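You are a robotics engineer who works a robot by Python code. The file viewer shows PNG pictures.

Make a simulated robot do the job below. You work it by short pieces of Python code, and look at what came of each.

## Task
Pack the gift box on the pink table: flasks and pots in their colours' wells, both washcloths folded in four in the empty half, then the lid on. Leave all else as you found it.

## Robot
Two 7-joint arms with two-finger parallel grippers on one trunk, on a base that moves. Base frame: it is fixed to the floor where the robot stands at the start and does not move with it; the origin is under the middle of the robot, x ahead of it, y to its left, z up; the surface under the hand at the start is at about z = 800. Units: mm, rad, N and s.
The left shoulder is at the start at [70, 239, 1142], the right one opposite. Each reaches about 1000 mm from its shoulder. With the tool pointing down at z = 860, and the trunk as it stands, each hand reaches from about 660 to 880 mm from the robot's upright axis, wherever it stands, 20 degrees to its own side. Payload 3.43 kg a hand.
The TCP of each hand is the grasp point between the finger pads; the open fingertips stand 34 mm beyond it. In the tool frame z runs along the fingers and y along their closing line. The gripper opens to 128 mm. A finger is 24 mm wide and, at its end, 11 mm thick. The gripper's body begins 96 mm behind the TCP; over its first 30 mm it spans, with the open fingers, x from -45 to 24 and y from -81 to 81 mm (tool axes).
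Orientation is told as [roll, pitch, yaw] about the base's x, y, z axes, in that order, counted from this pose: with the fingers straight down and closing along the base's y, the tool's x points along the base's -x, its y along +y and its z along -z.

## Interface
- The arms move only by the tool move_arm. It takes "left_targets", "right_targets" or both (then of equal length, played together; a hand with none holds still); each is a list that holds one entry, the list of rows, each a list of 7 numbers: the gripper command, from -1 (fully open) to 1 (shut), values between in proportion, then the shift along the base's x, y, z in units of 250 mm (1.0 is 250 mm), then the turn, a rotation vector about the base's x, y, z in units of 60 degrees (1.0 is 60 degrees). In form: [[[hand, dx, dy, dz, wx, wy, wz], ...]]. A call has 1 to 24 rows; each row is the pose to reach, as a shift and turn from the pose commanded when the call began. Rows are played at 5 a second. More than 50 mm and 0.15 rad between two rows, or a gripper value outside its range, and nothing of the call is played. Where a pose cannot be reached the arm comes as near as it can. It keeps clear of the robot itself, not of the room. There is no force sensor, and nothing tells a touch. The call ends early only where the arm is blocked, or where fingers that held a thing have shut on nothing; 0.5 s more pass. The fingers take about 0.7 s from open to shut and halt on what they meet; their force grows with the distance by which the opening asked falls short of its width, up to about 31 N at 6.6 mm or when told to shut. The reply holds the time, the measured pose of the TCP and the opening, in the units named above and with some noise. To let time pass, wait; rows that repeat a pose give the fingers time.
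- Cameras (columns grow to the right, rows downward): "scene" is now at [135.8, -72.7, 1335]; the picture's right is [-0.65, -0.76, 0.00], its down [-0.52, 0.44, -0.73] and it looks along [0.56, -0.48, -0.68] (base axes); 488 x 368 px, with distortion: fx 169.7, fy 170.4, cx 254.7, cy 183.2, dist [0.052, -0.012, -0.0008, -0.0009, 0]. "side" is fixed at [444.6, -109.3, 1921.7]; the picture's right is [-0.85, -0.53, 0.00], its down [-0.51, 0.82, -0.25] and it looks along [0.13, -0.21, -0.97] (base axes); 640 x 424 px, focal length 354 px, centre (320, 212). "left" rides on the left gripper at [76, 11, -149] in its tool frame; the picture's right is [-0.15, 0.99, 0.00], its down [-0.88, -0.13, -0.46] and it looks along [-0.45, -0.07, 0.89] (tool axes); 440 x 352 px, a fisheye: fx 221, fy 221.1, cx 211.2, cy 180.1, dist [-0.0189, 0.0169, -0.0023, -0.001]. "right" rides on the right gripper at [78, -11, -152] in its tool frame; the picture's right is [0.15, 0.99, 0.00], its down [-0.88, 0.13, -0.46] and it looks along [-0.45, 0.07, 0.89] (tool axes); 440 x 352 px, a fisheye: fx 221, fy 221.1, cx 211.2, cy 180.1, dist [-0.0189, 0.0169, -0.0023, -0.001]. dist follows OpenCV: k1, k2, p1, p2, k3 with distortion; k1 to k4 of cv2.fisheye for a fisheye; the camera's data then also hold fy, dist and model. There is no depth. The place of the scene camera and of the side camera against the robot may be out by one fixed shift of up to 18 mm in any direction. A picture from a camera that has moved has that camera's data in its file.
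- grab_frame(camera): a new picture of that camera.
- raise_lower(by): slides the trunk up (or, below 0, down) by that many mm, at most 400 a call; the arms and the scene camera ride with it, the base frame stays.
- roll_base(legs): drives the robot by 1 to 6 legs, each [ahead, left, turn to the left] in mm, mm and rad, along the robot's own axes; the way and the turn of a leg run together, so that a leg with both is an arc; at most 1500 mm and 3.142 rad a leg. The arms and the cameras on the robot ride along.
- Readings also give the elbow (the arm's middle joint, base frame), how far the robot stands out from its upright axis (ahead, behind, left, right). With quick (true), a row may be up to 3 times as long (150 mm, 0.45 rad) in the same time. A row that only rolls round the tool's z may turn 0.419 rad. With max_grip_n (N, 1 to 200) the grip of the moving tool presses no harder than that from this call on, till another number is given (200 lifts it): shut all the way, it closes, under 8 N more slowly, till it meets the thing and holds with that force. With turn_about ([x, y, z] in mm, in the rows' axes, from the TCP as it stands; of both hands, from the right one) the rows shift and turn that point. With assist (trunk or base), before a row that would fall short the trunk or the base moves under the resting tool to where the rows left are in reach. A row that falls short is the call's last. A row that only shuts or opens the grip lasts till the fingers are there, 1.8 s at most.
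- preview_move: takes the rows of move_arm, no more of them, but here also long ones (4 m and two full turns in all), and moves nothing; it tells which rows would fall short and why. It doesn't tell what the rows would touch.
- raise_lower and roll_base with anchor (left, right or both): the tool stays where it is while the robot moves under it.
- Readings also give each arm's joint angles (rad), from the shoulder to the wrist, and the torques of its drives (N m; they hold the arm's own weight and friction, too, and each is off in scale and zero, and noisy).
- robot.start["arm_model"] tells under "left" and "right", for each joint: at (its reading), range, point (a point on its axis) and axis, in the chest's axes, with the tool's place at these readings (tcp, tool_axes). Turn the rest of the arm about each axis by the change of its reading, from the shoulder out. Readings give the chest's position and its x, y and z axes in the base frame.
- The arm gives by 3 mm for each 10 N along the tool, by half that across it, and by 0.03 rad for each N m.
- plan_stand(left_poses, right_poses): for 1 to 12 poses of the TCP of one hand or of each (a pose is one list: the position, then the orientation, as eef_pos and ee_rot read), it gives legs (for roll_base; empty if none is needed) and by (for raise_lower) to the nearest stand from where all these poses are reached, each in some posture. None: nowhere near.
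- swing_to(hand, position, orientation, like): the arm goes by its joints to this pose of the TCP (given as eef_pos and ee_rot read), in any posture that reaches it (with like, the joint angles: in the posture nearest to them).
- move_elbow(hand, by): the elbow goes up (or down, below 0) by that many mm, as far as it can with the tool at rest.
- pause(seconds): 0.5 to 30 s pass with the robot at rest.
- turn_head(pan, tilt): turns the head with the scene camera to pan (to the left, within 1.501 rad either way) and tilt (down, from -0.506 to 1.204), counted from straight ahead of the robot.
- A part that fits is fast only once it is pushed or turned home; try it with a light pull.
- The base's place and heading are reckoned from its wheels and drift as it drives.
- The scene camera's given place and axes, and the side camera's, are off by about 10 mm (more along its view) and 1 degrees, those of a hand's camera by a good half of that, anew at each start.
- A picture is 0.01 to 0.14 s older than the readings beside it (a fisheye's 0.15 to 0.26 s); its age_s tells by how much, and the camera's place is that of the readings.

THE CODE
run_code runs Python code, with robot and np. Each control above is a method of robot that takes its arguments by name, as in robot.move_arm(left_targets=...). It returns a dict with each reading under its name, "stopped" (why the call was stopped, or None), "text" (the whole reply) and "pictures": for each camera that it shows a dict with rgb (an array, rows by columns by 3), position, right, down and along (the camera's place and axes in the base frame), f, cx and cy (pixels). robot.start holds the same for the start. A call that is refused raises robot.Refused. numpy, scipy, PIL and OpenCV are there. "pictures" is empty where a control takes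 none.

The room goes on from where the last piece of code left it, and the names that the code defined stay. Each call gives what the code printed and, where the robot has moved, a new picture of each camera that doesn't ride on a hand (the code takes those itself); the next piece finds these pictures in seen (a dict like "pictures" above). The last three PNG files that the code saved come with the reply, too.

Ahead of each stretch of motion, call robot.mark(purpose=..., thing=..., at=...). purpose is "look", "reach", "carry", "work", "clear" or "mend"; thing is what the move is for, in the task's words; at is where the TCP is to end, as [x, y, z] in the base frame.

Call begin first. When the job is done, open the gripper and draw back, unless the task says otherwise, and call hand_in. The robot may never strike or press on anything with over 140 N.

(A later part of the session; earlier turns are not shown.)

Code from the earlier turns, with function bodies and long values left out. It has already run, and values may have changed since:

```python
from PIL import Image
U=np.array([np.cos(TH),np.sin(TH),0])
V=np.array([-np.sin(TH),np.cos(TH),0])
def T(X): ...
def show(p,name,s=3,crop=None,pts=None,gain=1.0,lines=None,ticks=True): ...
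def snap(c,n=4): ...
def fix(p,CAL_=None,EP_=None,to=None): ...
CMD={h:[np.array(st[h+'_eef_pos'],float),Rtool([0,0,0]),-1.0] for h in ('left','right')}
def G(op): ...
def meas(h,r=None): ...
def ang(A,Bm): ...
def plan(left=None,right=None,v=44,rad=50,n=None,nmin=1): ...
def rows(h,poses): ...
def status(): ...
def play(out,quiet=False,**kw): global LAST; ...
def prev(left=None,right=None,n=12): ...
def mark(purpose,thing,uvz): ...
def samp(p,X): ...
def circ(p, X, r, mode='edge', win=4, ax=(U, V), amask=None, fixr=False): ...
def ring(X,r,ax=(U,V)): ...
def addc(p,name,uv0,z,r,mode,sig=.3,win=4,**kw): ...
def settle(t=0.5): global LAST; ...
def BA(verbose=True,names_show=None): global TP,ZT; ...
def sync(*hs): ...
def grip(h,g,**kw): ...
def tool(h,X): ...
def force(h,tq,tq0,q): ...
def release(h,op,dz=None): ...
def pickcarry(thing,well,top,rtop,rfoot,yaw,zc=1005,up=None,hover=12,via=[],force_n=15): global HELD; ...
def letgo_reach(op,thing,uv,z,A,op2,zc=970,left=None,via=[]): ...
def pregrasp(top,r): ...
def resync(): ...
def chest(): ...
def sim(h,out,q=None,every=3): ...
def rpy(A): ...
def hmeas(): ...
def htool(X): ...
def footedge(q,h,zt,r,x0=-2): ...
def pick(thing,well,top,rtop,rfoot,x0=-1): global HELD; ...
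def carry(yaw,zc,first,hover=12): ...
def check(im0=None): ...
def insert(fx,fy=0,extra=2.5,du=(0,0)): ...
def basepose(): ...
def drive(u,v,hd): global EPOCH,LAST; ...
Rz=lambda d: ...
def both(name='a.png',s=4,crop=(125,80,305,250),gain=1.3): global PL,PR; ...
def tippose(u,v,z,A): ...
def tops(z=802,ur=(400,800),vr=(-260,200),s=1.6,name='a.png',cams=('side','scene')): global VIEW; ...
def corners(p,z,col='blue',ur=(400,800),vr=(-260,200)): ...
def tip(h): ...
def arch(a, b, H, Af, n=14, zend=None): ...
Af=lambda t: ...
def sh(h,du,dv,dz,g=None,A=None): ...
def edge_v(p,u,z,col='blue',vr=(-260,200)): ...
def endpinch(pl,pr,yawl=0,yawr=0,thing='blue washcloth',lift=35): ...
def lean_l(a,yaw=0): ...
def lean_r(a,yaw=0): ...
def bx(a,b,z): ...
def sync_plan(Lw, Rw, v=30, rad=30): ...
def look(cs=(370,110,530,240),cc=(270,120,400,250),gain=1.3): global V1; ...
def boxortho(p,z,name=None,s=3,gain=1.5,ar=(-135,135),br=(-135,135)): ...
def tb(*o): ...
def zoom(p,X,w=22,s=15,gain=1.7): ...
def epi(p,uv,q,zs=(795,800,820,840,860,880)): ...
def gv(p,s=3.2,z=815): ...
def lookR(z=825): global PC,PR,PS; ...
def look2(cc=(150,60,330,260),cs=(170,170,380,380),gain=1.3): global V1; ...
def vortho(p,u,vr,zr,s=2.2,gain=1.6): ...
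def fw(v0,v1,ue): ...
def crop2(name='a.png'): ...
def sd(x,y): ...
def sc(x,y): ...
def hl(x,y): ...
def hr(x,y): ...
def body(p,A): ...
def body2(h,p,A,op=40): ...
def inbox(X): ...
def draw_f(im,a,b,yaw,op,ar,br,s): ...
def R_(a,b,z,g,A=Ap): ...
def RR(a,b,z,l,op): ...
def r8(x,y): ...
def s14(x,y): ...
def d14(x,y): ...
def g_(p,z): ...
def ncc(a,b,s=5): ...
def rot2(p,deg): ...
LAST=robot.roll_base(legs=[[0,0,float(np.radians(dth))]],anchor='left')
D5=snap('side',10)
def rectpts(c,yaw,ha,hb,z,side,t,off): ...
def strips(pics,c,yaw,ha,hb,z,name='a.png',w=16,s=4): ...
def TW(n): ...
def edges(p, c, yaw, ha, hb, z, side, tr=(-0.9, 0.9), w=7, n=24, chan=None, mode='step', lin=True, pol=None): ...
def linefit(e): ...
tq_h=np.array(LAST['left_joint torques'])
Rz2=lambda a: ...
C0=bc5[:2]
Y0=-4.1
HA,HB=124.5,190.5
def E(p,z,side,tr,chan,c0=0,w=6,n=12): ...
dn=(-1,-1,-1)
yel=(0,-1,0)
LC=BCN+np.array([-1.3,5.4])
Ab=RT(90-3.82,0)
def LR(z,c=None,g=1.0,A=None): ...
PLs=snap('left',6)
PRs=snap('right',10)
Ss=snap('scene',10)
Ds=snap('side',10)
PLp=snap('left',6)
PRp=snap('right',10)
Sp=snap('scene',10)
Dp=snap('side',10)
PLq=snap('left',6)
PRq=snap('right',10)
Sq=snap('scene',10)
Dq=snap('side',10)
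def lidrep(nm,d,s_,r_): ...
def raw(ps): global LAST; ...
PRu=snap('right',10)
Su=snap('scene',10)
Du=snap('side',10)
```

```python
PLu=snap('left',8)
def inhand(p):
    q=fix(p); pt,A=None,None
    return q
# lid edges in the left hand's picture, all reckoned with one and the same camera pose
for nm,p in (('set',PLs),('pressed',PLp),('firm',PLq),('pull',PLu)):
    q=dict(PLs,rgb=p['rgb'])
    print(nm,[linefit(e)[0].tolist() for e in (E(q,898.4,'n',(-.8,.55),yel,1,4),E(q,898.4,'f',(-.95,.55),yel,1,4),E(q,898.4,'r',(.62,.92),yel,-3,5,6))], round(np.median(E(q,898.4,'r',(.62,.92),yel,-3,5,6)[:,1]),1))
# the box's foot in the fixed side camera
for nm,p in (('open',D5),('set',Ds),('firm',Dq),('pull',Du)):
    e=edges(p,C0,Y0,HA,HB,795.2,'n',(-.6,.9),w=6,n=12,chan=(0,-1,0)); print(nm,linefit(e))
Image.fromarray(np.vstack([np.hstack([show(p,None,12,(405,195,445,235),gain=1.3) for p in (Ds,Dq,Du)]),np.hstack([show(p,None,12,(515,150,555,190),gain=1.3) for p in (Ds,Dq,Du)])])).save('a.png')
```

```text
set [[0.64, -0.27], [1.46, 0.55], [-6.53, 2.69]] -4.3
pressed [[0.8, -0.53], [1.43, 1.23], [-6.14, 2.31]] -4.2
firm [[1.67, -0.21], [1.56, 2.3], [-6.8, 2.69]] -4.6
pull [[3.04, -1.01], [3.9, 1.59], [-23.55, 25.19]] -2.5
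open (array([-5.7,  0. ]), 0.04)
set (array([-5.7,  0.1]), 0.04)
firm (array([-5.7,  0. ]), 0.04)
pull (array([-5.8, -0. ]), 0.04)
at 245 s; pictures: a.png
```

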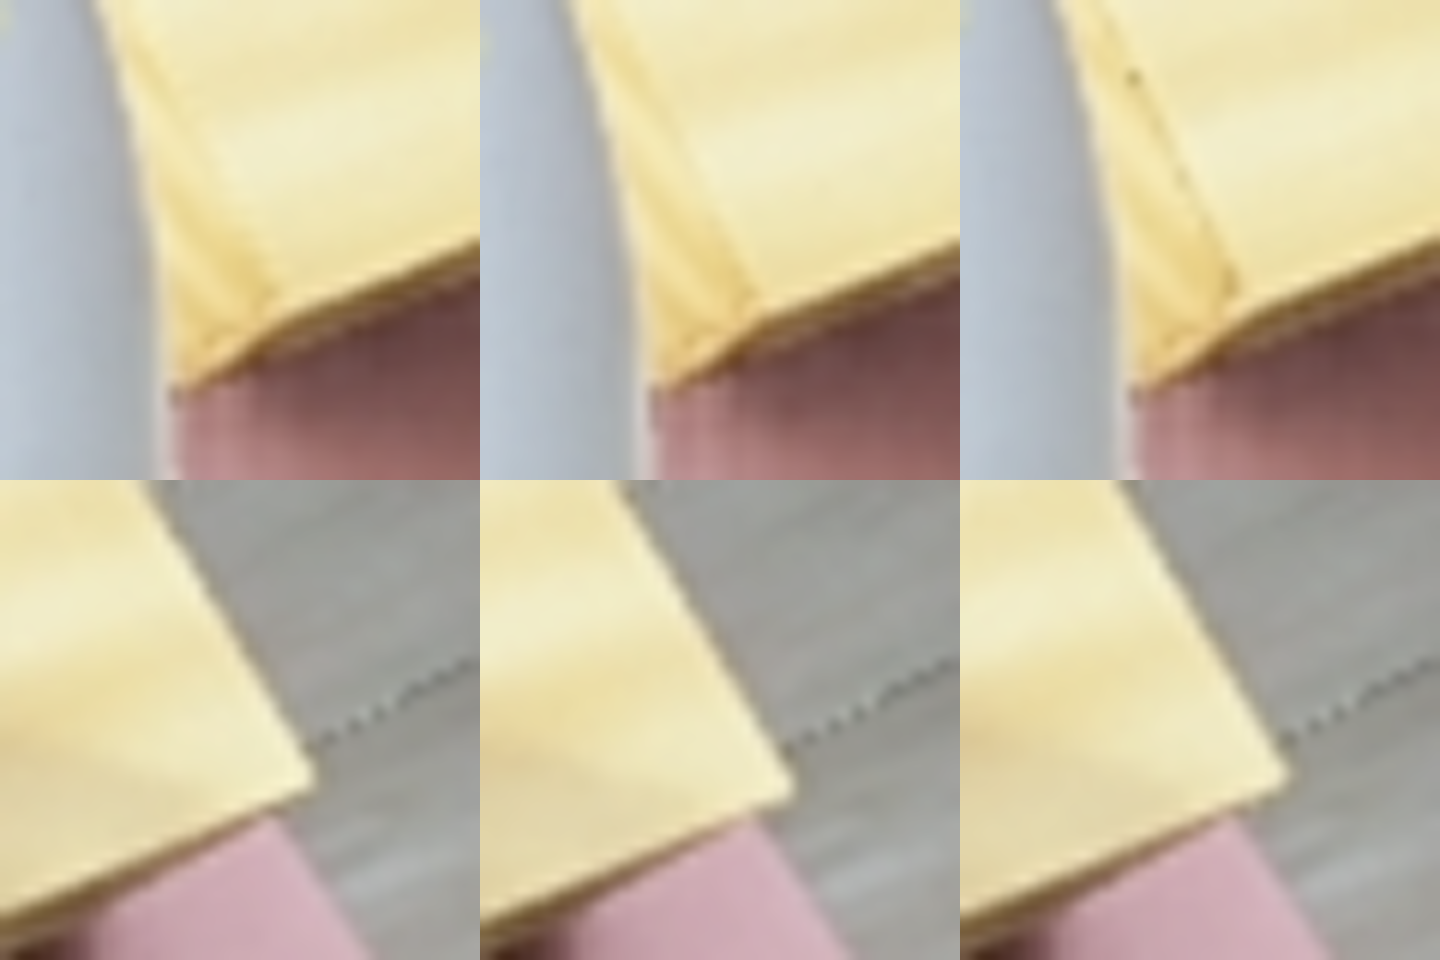

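```python
def lidz(d,s_,r_,z0):
    # height and sideways shift of the lid against its firmly pressed place, from its edges
    A_=[];b_=[]
    spec=[(0,'n',(-.95,.75),1),(0,'r',(-.9,.15),0),(1,'n',(-.95,.9),1.5),(1,'f',(-.15,.7),-1),(1,'r',(-.9,.9),-1),(2,'n',(-.95,0),0),(2,'r',(-.92,-.35),-5.8)]
    for k,side,tr,c0 in spec:
        p,pr=(d,s_,r_)[k],(Dq,Sq,PRq)[k]; w=4 if (k,side)==(2,'r') else 6
        o=np.median(E(p,895.8+z0,side,tr,dn,c0,w)[:,1])-np.median(E(pr,895.8,side,tr,dn,c0,w)[:,1])
        X=rectpts(C0,Y0,HA,HB,895.8,side,np.array([np.mean(tr)]),np.array([0.,1.]))[0]; n=X[1]-X[0]; c=fix(p)['position']
        A_.append([n@U,n@V,((X[0]-c)@n)/(c[2]-895.8)]); b_.append(o)
    s=np.linalg.lstsq(np.array(A_),np.array(b_),rcond=None)[0]; return np.round(s+[0,0,z0],2), np.round(np.array(b_)-np.array(A_)@s,1)
print('set',lidz(Ds,Ss,PRs,2.6)); print('pressed',lidz(Dp,Sp,PRp,0)); r_pull=lidz(Du,Su,PRu,7); print('pull',r_pull)
ZS=942.9-r_pull[0][2]; print('seat',ZS)
```

```text
set (array([0.9, 0.6, 2.8]), array([ 0.1,  0.1,  0.4,  0.2, -0.1, -0.3, -0. ]))
pressed (array([-0.2,  0.3,  0.4]), array([-0.2,  0. ,  0. ,  0.1, -0.1,  0.2,  0. ]))
pull (array([ 0.7, -0.1,  7.2]), array([ 0.4, -0.2,  0.1,  0.9, -0.3,  0.4,  0.5]))
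seat 935.74
at 245 s; pictures: none, as the robot has not moved
```

```python
mark('work','lid',(LC[0],LC[1],936))
raw([LR(948),LR(951),LR(947),LR(942),LR(938),LR(935.5),LR(934.8)])
PRv=snap('right',10); Sv=snap('scene',10); Dv=snap('side',10)
print('soft',lidz(Dv,Sv,PRv,0))
Image.fromarray(np.hstack([show(PRq,None,12,(230,80,290,160),gain=1.4),show(PRv,None,12,(230,80,290,160),gain=1.4)])).save('a.png')
```

```text
left uvz [ 620.2 -451.4  936.3] err [ 0.  -0.8  1.5] rot err 0.009 open 31.2 q [1.454, 0.009, -1.682, 1.197, -1.644, 1.428, 0.0] tq [31.32, -3.02, 10.29, 0.32, 0.05, -0.05, -0.17]
right uvz [ 539.3 -754.6  991.1] err [-0.7 -2.1 -0.8] rot err 0.002 open 39.4 q [1.326, 0.737, -1.25, 0.853, 1.84, -1.695, -0.234] tq [25.24, 3.2, 8.1, 3.09, 0.49, -0.31, -0.05]
clock 246.1 chest [4.0, -126.0, 1281.2] stopped None
force [-2.2  3.2  5.5]
soft (array([0.5, 1.4, 1.1]), array([ 0. , -0.2, -0.1,  0.4, -0.1,  0.5,  0.3]))
at 246 s; pictures: scene, side, a.png
```

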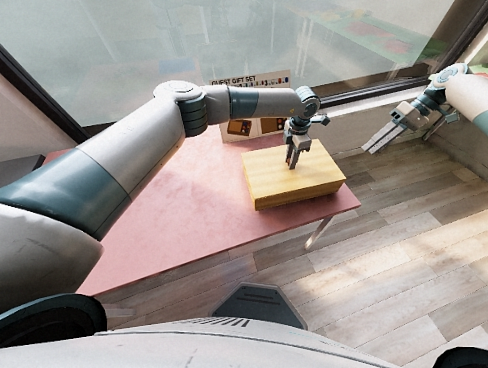

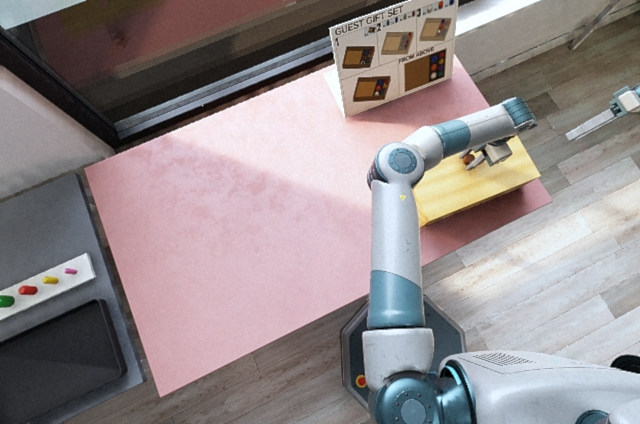

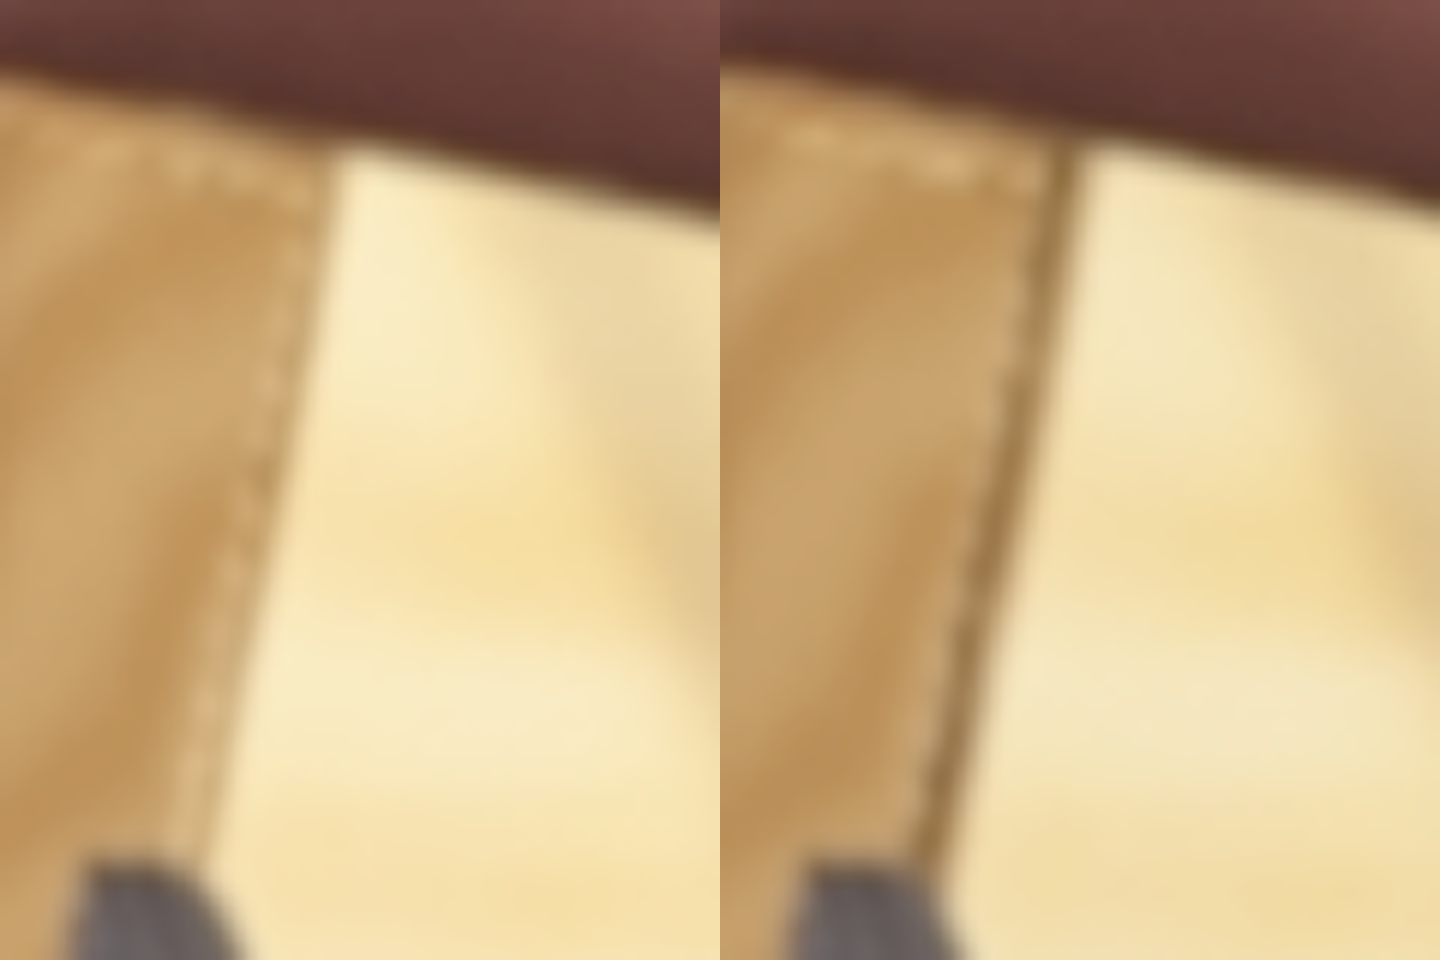

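```python
LC=LC+np.array([-0.2,-0.6])
mark('work','lid',(LC[0],LC[1],936))
raw([LR(930),LR(924),LR(920),LR(920)])
PRw=snap('right',10); Sw=snap('scene',10); Dw=snap('side',10); print('home',lidz(Dw,Sw,PRw,0))
raw([LR(927),LR(933),LR(936),LR(937)])
PRx=snap('right',10); Sx=snap('scene',10); Dx=snap('side',10); print('light pull',lidz(Dx,Sx,PRx,0))
Image.fromarray(np.hstack([show(PRw,None,12,(230,80,290,160),gain=1.4),show(PRx,None,12,(230,80,290,160),gain=1.4)])).save('a.png')
```

```text
left uvz [ 620.6 -451.3  934.6] err [ 0.6 -0.1 14.6] rot err 0.006 open 31.2 q [1.445, 0.003, -1.681, 1.182, -1.646, 1.419, -0.012] tq [15.86, -3.66, 2.85, -0.95, 0.07, -0.95, -0.44]
right uvz [ 538.2 -752.9  992.3] err [-1.8 -0.4  0.4] rot err 0.003 open 39.4 q [1.326, 0.731, -1.251, 0.841, 1.838, -1.696, -0.241] tq [25.12, 3.1, 7.57, 3.46, 0.42, -0.42, -0.04]
clock 247.0 chest [3.1, -122.0, 1281.7] stopped None
force [-6.5  8.7 34.4]
home (array([0.2, 0.6, 0.2]), array([-0.2, -0. , -0.1, -0.2,  0.1,  0. , -0.1]))
left uvz [ 620.2 -451.8  937.5] err [ 0.2 -0.6  0.5] rot err 0.007 open 31.2 q [1.454, 0.01, -1.681, 1.204, -1.646, 1.424, 0.003] tq [33.61, -4.32, 11.82, 0.01, 0.22, -0.04, -0.25]
right uvz [ 539.3 -754.6  991.4] err [-0.6 -2.  -0.5] rot err 0.003 open 39.4 q [1.326, 0.738, -1.25, 0.855, 1.84, -1.695, -0.234] tq [24.93, 3.48, 8.2, 3.14, 0.5, -0.27, -0.02]
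clock 248.2 chest [4.1, -125.9, 1281.1] stopped None
force [-4.   6.   2.8]
light pull (array([0.2, 0. , 2.3]), array([ 0.1, -0.2,  0.1,  0.6, -0.1,  0.4,  0.3]))
at 248 s; pictures: scene, side, a.png
```

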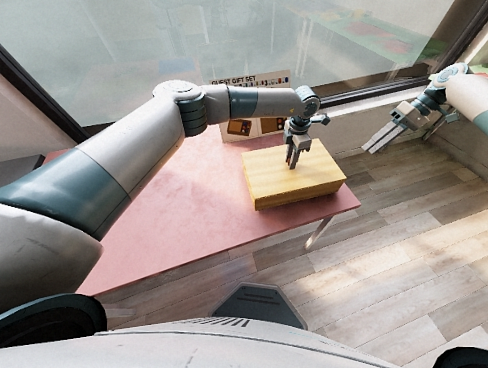

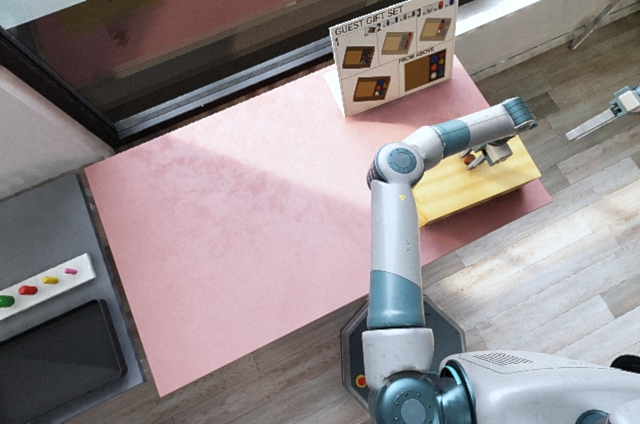

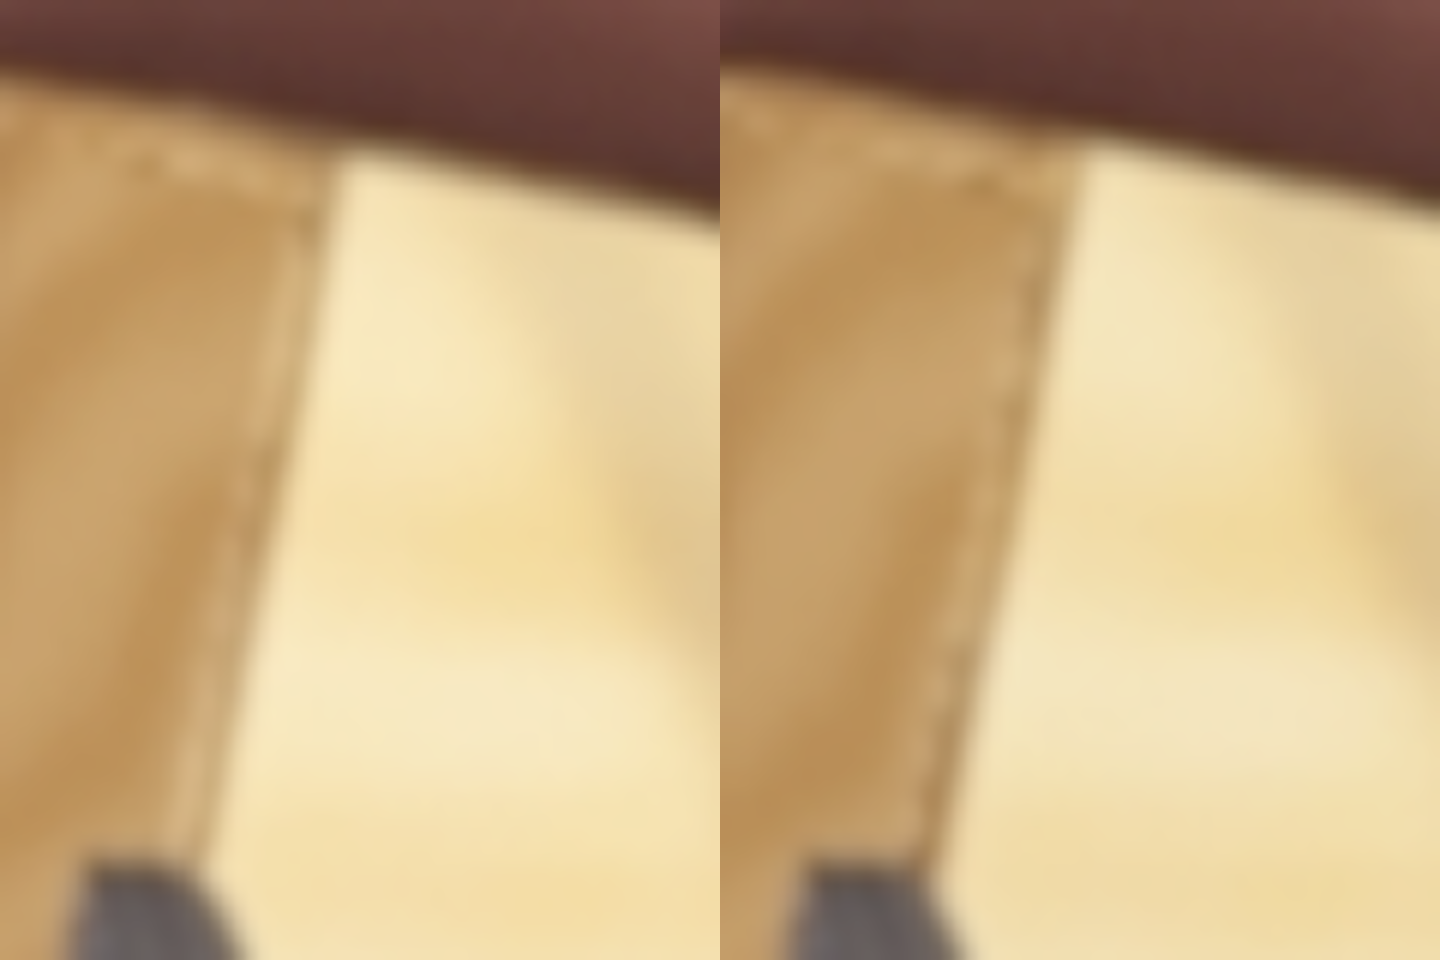

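```python
mark('carry','lid',(LC[0],LC[1],936))
play({'left':[LR(934),LR(931),LR(931),LR(934.5),LR(935.5,g=G(60))]},quiet=True)
out=plan(left=[((LC[0],LC[1],995),Ab,G(75)),((575,-330,1050),Ab,G(100))],v=42,rad=35)
sim('left',out,every=10)
mark('clear','lid',T(out['left'][-1][0])); play(out)
PRy=snap('right',10); Sy=snap('scene',10); Dy=snap('side',10); PLy=snap('left',6); print('rest',lidz(Dy,Sy,PRy,0))
Image.fromarray(np.hstack([show(PRw,None,12,(230,80,290,160),gain=1.4),show(PRy,None,12,(230,80,290,160),gain=1.4)])).save('a.png')
Image.fromarray(np.hstack([show(PLy,None,2,gain=1.2),show(PRy,None,2,gain=1.2)])).save('b.png')
Image.fromarray(np.hstack([show(Sy,None,6,(235,125,355,225),gain=1.2),show(Dy,None,4,(380,90,560,240),gain=1.2)])).save('c.png')
```

```text
0 [ 620.  -451.2  947.5] [1.46, 0.01, -1.67, 1.19, -1.64, 1.43, -0.01] 0.1 0.0 elbow [ 605.8 -116.6 1231.1]
6 [ 575. -330. 1050.] [1.61, 0.3, -1.6, 1.76, -1.54, 1.54, 0.26] 0.0 0.0 elbow [ 651.6   -0.7 1294.3]
left uvz [ 574.8 -330.8 1050.4] err [-0.2 -0.8  0.4] rot err 0.007 open 101.0 q [1.616, 0.298, -1.614, 1.778, -1.545, 1.536, 0.267] tq [28.99, -2.81, 10.92, -1.34, 0.36, 0.0, -0.23]
right uvz [ 539.4 -754.4  990.9] err [-0.6 -1.9 -1. ] rot err 0.002 open 39.4 q [1.323, 0.735, -1.251, 0.846, 1.838, -1.693, -0.241] tq [25.61, 3.93, 8.25, 3.77, 0.49, -0.29, 0.08]
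clock 251.5 chest [4.4, -125.2, 1283.9] stopped None
code109:11: RuntimeWarning: invalid value encountered in divide
  k=g.argmax(); m=g[k]; wt=np.clip(g/m-.5,0,1); lab=ndi.label(wt>0)[0]; wt=wt*(lab==lab[k]); d=(wt*off).sum()/wt.sum()
rest (array([nan, nan, nan]), array([nan, nan, nan, nan, nan, nan, nan]))
at 252 s; pictures: scene, side, a.png, b.png, c.png
```

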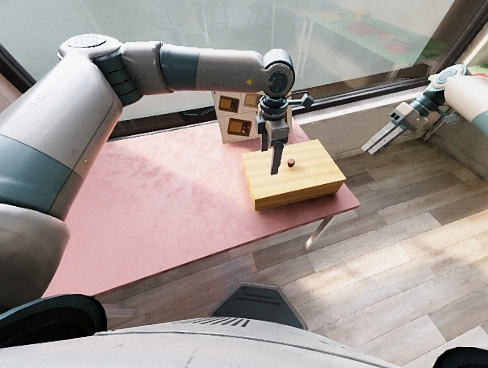

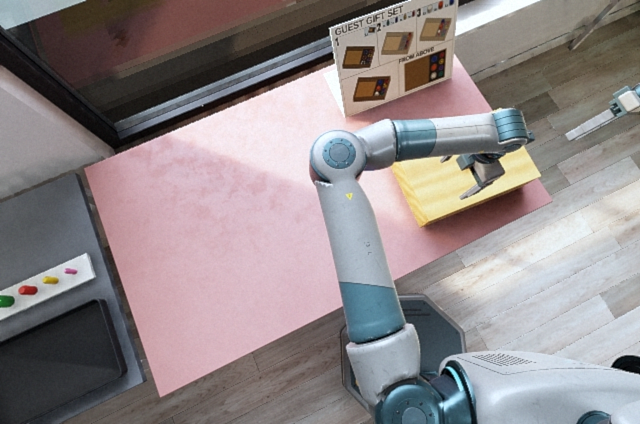

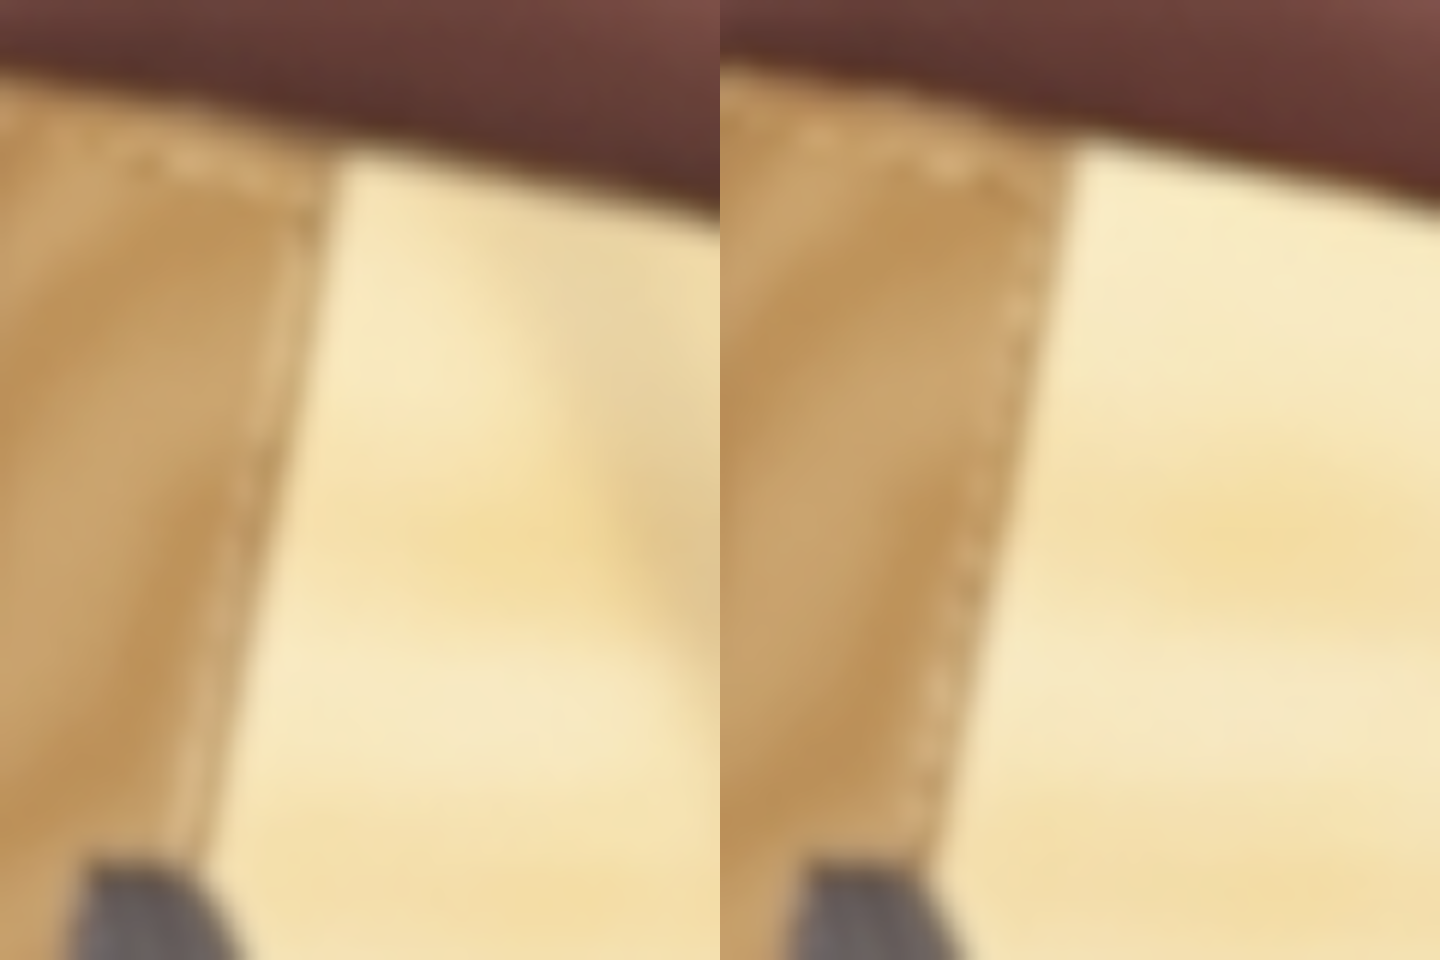

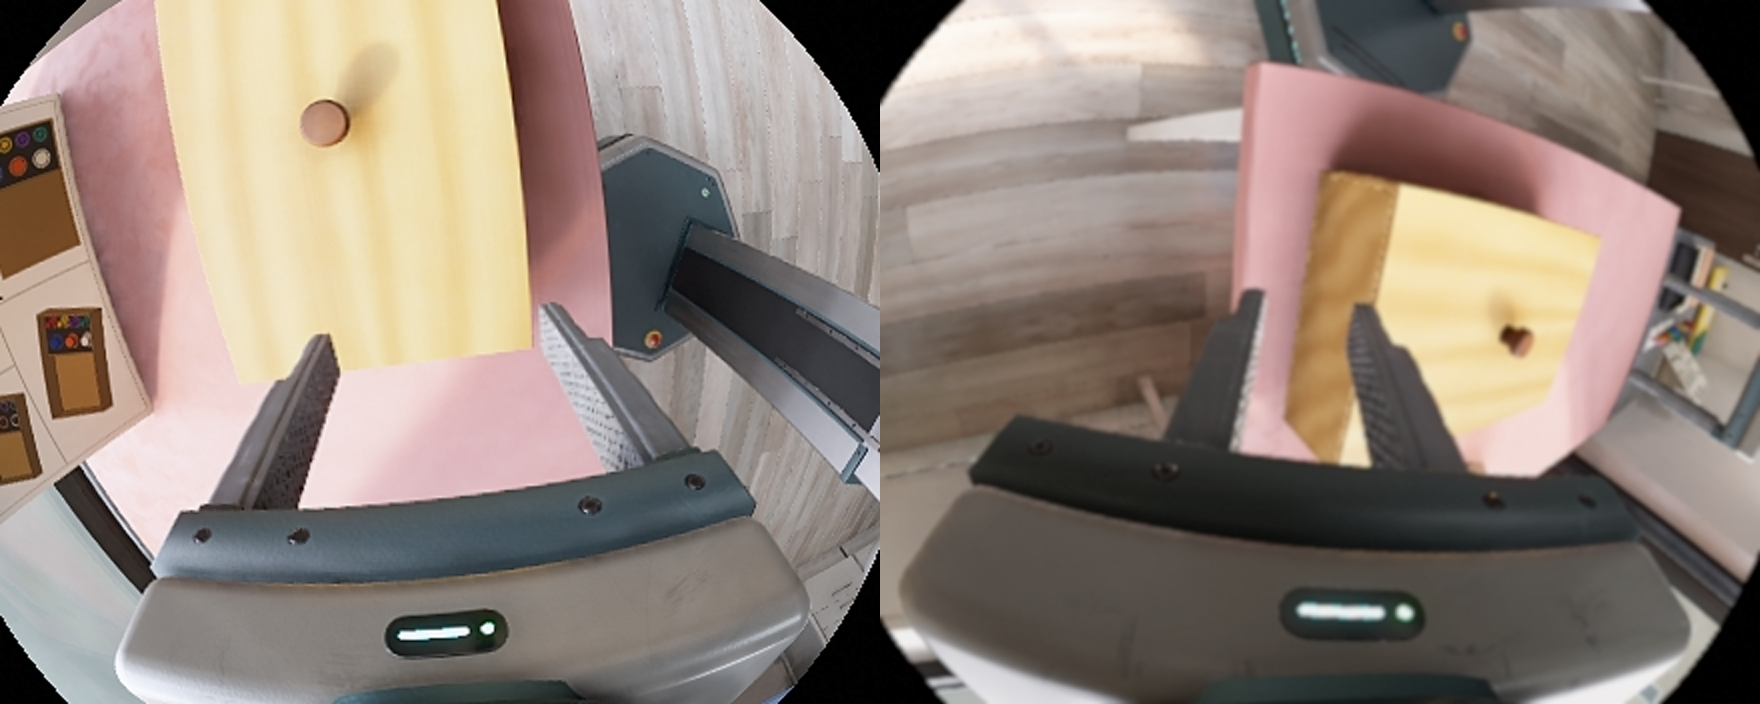

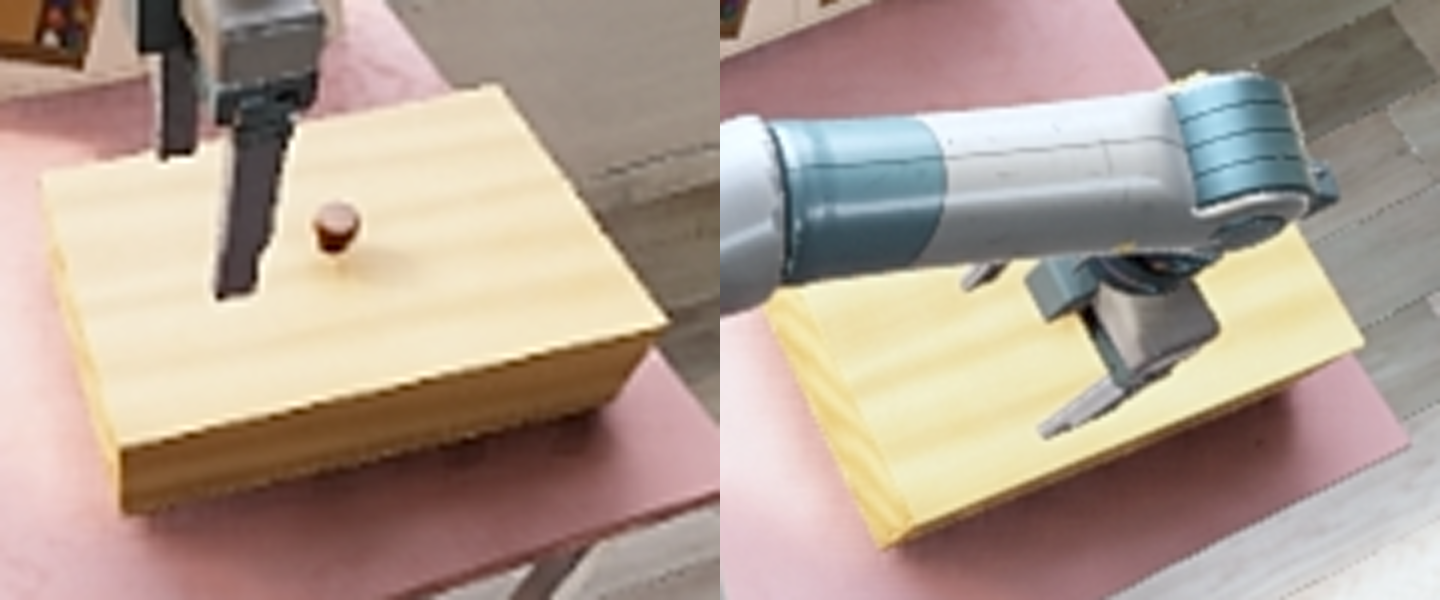

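```python
for nm,(d,s_,r_) in (('firm',(Dq,Sq,PRq)),('rest',(Dy,Sy,PRy))):
    print(nm,[round(float(np.median(e[:,1])),1) for e in (E(d,895.8,'n',(-.95,.75),dn,1),E(d,895.8,'r',(-.9,-.2),dn,0),E(s_,895.8,'n',(-.95,.9),dn,2),E(s_,895.8,'f',(-.9,-.3),dn,-1),E(s_,895.8,'r',(-.9,.9),dn,-1),E(r_,895.8,'n',(-.95,0),dn,0),E(r_,895.8,'r',(-.92,-.35),dn,-5,4))])
s0=robot.start['pictures']['side']['rgb']
Image.fromarray(np.hstack([s0,D5['rgb']])).save('a.png')
Image.fromarray(np.hstack([np.abs(s0.astype(int)-Dy['rgb']).clip(0,85).astype(np.uint8)*3,Dy['rgb']])).save('b.png')
```

```text
firm [1.2, -0.3, 1.4, nan, -1.1, 0.4, -5.9]
rest [1.4, -0.1, 1.6, -1.7, -0.7, 0.7, -6.1]
at 252 s; pictures: a.png, b.png
```

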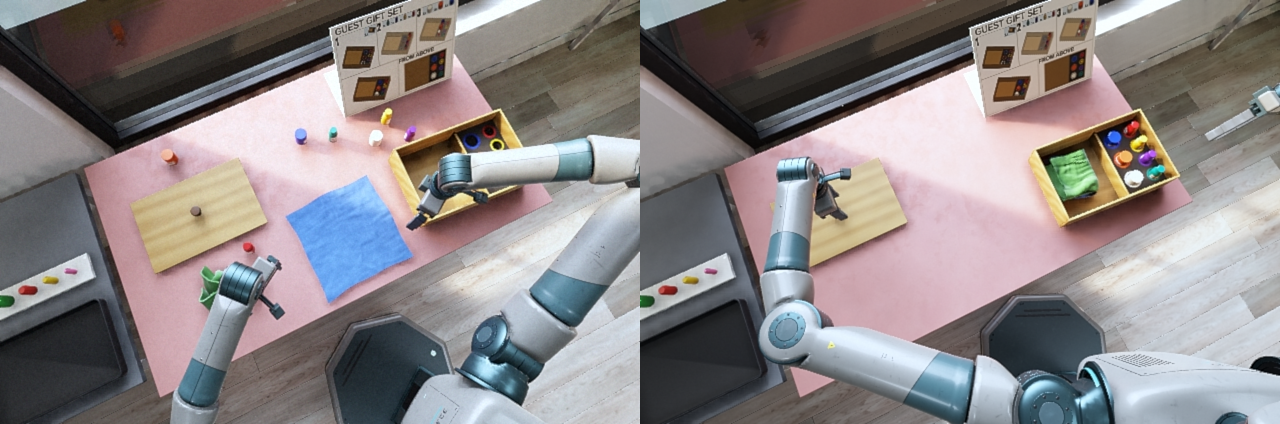

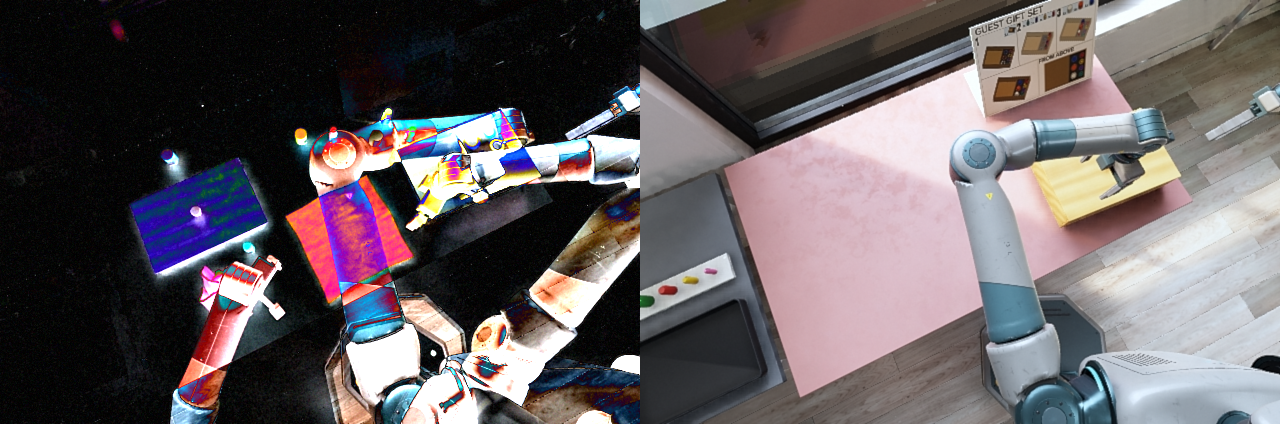

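Request:
hand_in()

```text
Handed in.
```

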